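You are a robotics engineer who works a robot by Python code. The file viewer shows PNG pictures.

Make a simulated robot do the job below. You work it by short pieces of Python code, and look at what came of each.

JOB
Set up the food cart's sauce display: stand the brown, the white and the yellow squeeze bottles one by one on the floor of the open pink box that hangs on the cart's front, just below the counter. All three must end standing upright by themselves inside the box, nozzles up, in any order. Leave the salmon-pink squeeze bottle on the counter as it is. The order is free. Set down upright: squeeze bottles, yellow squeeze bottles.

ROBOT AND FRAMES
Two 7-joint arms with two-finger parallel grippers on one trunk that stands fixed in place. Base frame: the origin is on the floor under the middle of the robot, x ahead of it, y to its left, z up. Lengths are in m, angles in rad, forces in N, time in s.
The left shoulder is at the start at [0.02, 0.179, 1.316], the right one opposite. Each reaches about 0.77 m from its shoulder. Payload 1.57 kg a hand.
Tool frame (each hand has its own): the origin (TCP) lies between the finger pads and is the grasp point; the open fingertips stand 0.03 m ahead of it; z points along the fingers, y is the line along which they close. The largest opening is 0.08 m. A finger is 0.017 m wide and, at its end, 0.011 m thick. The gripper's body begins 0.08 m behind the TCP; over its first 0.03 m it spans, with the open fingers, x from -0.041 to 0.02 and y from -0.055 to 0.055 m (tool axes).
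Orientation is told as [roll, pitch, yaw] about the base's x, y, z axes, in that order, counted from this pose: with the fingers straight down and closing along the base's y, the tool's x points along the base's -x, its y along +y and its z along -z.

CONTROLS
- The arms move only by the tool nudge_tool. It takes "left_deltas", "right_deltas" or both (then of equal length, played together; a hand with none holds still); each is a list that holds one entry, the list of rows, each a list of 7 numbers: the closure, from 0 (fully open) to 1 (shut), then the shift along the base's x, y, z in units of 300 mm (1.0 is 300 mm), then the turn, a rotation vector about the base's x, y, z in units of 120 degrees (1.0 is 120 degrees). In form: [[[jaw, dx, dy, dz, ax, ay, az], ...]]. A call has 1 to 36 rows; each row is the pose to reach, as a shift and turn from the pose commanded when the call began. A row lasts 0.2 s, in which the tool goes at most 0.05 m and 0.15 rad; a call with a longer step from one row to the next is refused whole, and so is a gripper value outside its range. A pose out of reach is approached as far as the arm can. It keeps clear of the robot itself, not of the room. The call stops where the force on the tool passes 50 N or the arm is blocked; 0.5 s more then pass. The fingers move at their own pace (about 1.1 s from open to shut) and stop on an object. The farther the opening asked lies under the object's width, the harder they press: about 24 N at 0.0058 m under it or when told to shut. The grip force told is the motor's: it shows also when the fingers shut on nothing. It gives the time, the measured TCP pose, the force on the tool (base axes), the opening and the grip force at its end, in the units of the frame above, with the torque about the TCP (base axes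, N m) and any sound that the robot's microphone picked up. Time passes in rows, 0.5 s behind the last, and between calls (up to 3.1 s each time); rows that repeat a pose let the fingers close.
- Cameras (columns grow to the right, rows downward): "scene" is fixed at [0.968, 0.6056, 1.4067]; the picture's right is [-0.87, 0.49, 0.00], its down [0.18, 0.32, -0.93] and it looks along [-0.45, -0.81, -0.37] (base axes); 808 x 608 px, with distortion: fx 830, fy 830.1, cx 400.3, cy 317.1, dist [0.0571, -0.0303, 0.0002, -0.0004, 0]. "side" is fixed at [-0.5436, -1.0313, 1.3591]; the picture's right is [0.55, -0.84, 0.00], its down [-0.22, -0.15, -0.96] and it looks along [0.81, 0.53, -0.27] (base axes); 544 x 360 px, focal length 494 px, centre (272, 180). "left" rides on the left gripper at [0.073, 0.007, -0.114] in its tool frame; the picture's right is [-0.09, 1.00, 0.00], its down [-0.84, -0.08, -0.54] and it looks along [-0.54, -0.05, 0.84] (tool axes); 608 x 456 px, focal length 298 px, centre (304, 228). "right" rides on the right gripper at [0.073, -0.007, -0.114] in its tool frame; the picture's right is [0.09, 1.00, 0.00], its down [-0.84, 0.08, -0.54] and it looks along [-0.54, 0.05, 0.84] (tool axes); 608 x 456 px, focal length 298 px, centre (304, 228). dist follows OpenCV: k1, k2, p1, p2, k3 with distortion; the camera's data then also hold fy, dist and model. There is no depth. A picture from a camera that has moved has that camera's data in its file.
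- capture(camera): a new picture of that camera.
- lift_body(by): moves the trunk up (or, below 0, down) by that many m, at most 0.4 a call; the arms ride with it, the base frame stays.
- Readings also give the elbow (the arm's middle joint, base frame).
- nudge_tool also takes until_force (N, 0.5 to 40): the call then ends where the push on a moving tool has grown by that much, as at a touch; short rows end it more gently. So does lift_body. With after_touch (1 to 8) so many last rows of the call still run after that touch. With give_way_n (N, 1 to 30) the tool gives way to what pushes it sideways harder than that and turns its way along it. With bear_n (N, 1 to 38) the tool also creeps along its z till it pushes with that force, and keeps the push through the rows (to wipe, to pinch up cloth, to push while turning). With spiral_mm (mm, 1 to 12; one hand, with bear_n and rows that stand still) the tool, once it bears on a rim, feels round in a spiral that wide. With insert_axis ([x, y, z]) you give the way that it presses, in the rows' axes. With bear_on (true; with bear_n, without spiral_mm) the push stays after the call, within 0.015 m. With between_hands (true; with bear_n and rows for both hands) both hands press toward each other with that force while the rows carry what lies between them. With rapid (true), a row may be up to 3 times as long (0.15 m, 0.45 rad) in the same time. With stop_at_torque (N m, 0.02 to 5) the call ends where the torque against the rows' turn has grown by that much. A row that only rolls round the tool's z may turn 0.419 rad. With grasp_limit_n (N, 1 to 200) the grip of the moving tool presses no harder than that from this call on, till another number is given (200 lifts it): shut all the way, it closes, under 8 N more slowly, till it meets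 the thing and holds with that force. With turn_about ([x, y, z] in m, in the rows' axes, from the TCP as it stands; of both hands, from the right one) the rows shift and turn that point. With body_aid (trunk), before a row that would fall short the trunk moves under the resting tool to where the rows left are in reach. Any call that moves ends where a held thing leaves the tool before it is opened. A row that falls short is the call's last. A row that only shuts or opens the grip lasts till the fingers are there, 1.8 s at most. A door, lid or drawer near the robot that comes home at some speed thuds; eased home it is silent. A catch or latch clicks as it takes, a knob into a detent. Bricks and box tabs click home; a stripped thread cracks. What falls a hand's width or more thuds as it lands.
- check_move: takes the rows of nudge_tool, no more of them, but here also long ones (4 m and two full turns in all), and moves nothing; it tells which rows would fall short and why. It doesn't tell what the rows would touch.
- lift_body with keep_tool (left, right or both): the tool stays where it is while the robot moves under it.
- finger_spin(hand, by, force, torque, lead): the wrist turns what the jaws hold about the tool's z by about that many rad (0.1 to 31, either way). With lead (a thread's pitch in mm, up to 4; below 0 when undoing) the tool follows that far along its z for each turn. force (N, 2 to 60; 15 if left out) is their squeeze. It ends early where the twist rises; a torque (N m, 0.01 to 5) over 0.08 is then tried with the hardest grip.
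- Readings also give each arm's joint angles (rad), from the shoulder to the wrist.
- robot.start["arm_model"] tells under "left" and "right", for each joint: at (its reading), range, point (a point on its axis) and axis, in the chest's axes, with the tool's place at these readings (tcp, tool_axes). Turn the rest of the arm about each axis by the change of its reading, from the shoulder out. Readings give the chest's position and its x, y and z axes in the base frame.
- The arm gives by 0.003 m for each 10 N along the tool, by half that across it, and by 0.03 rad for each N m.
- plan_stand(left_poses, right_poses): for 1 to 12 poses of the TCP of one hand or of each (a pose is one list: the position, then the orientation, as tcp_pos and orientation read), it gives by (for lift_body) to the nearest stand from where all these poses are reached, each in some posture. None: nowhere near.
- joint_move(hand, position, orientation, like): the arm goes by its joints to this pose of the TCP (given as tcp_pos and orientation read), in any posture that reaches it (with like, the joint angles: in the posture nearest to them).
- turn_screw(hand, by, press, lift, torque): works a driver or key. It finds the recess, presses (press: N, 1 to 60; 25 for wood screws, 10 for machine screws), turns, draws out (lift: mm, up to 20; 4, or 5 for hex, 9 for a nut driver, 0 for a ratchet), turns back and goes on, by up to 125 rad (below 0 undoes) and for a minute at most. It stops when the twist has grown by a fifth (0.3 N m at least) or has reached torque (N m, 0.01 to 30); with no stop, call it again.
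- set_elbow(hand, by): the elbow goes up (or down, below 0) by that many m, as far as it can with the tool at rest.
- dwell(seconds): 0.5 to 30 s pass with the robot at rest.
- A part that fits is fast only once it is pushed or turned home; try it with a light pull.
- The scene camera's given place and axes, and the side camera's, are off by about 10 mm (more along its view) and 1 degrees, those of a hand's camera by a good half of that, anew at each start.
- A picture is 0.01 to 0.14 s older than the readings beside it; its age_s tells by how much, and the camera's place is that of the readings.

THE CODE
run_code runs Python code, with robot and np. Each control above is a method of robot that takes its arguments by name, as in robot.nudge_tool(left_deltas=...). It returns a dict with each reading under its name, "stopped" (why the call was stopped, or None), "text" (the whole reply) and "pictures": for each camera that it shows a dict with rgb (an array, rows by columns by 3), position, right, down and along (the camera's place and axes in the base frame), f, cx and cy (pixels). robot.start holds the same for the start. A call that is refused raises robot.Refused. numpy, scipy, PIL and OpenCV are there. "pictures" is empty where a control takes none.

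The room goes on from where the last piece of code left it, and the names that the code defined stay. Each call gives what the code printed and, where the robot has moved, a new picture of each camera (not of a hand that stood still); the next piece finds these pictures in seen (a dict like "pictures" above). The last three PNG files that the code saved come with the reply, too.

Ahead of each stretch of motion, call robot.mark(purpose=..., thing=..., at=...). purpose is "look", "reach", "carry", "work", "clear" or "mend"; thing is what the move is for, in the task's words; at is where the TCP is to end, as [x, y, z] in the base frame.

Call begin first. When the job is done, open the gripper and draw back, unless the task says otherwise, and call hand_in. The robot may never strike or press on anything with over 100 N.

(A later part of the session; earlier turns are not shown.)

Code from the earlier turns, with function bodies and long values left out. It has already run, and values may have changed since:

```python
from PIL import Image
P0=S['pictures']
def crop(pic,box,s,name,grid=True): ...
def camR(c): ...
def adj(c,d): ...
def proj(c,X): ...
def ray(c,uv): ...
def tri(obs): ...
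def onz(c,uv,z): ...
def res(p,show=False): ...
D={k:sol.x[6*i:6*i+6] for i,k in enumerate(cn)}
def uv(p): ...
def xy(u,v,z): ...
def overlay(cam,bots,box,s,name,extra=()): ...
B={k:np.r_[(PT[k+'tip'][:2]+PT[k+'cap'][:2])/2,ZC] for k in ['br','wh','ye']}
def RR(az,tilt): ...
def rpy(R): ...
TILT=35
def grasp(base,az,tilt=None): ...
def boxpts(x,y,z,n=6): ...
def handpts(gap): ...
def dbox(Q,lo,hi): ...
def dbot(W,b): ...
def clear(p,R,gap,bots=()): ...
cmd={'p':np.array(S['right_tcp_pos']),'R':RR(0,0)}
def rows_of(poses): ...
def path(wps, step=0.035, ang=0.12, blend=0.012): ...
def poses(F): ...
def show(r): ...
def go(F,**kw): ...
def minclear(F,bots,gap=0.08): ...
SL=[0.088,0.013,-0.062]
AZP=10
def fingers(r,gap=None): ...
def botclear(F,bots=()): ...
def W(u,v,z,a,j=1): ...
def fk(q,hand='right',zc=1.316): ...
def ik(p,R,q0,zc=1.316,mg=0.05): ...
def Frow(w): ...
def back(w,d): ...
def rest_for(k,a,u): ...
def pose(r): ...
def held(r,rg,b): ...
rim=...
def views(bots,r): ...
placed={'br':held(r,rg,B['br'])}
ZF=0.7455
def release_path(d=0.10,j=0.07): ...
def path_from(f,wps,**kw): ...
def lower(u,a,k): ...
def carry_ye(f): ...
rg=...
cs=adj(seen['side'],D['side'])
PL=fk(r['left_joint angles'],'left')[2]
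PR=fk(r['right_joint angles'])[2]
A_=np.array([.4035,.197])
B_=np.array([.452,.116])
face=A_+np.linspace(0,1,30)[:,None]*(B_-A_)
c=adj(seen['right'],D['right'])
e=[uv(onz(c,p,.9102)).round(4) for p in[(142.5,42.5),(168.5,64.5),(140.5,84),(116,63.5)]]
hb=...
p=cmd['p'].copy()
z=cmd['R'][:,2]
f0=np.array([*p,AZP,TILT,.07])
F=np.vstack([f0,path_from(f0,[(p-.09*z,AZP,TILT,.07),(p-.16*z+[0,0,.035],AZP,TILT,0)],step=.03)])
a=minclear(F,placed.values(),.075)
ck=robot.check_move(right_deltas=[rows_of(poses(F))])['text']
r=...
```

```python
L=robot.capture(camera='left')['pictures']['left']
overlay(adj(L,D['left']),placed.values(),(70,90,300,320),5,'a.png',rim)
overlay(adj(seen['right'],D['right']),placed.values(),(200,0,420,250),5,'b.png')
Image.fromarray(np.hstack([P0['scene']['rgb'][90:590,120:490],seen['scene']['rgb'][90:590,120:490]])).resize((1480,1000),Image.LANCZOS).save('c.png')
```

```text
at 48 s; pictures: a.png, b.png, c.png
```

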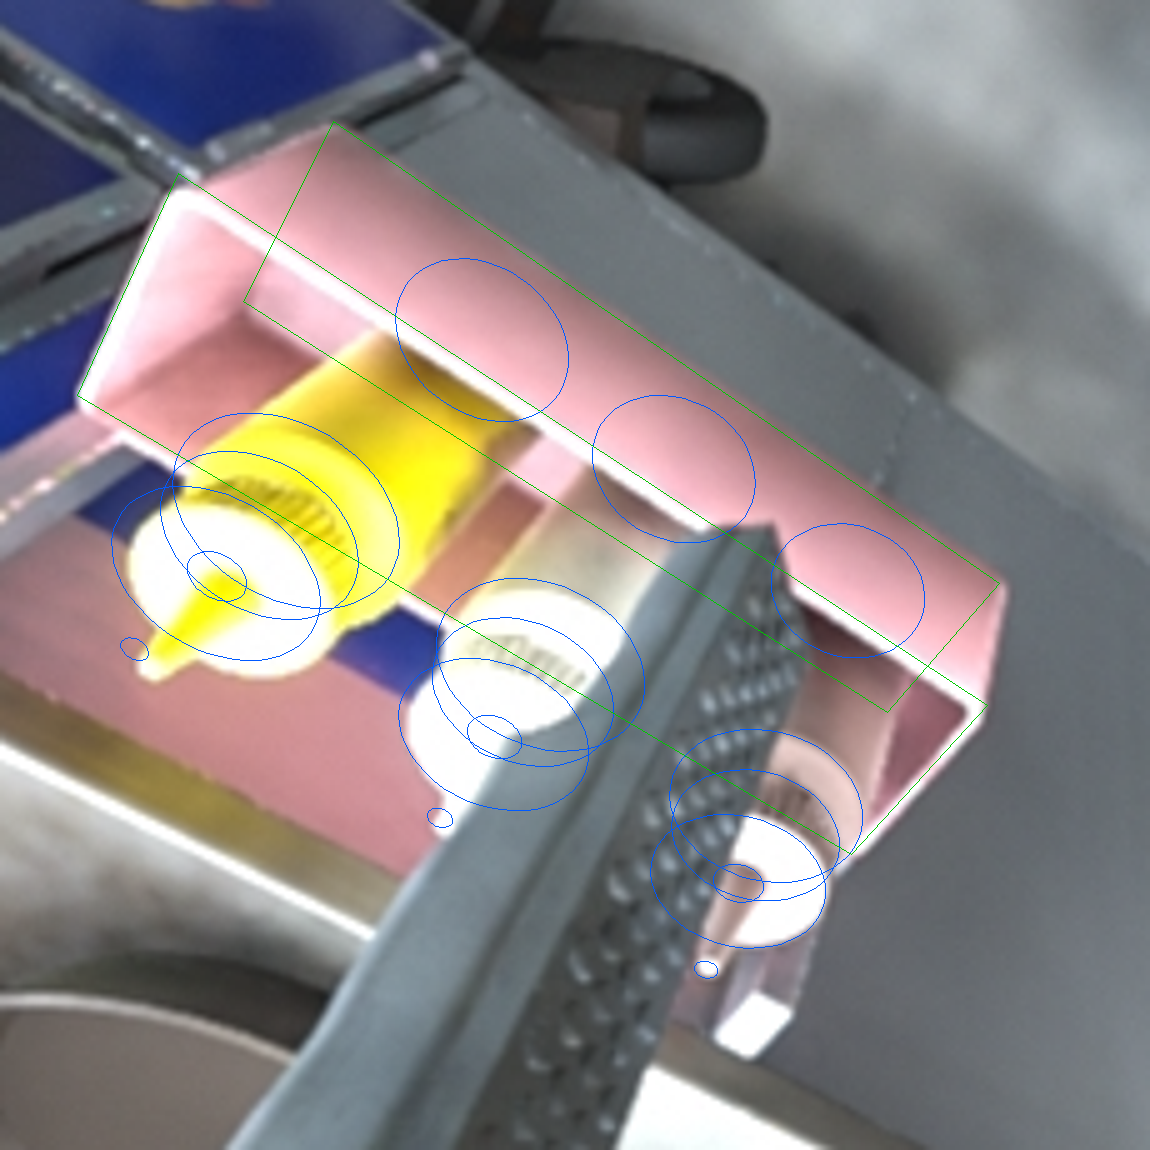

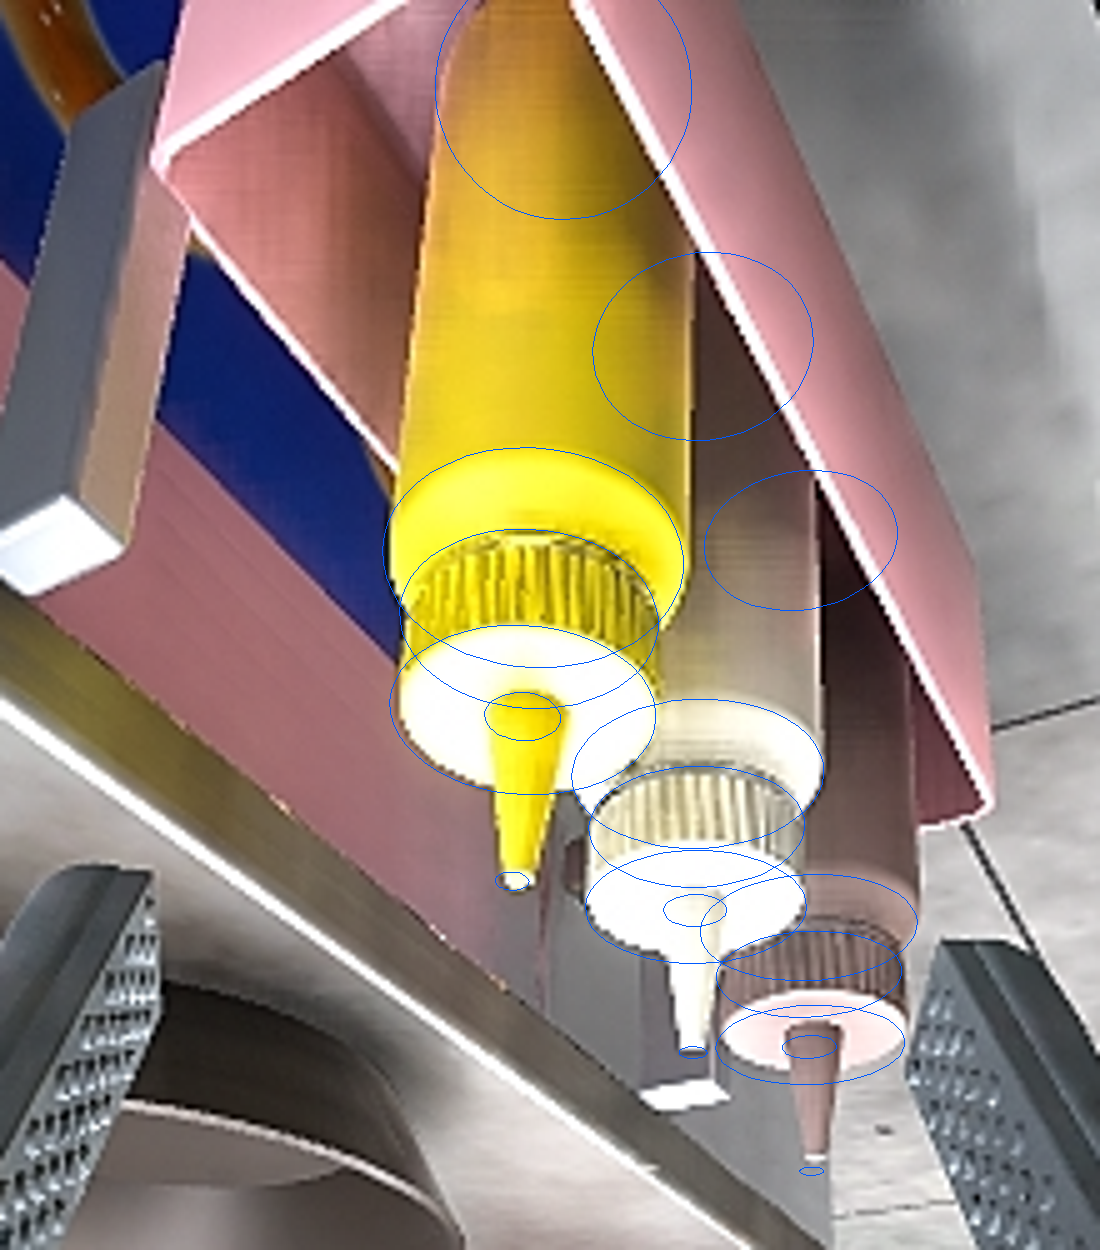

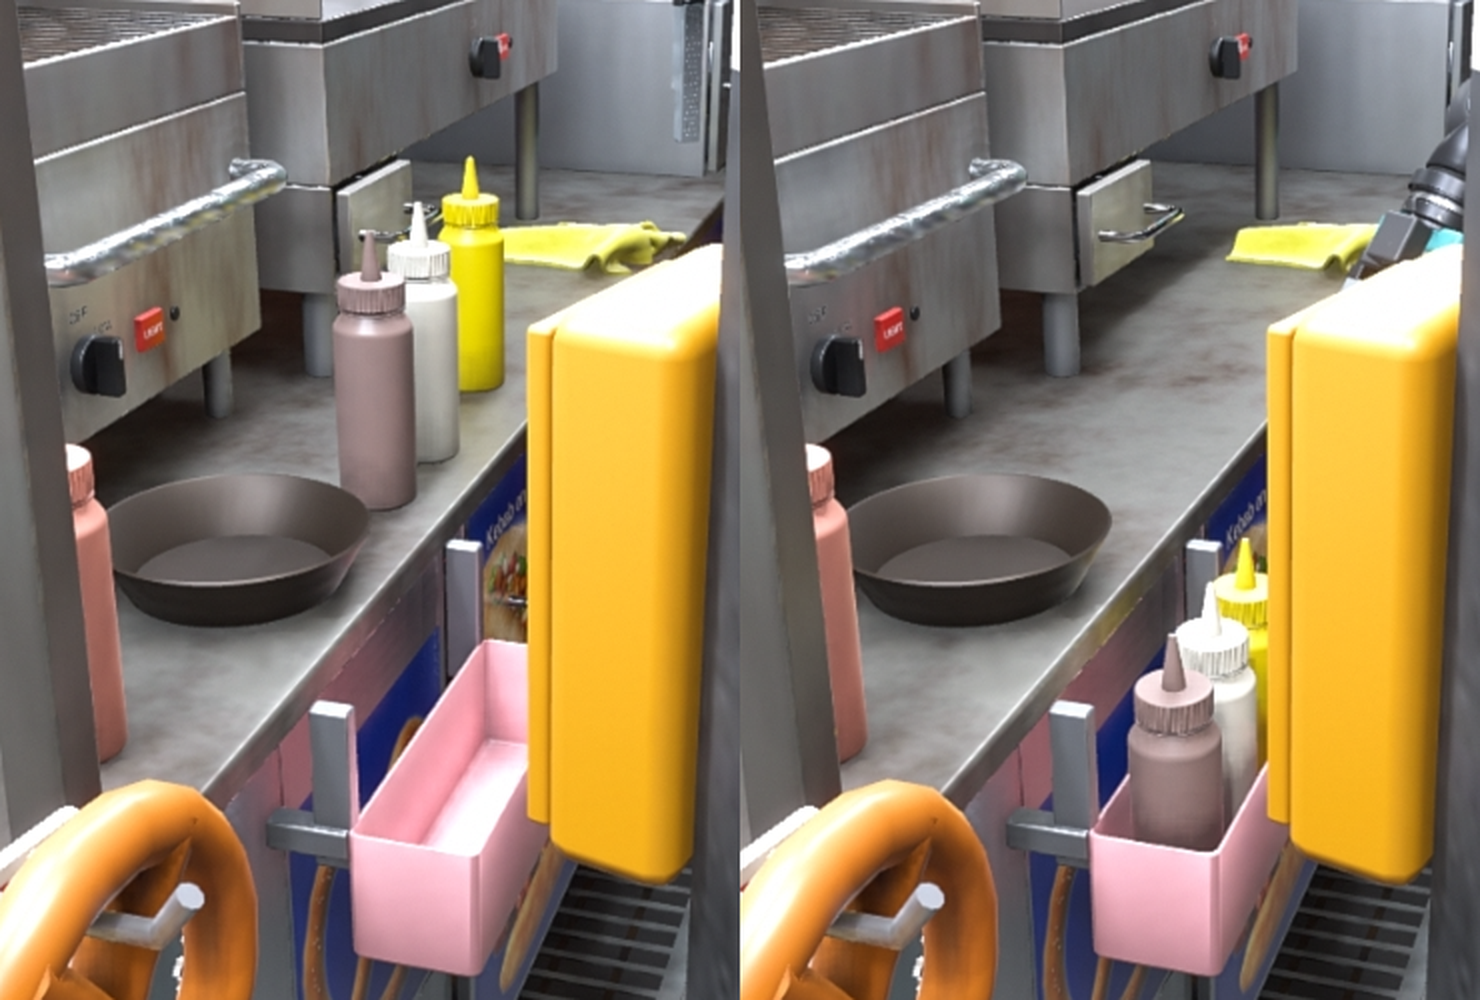

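Request:
hand_in()

```text
Handed in.
```

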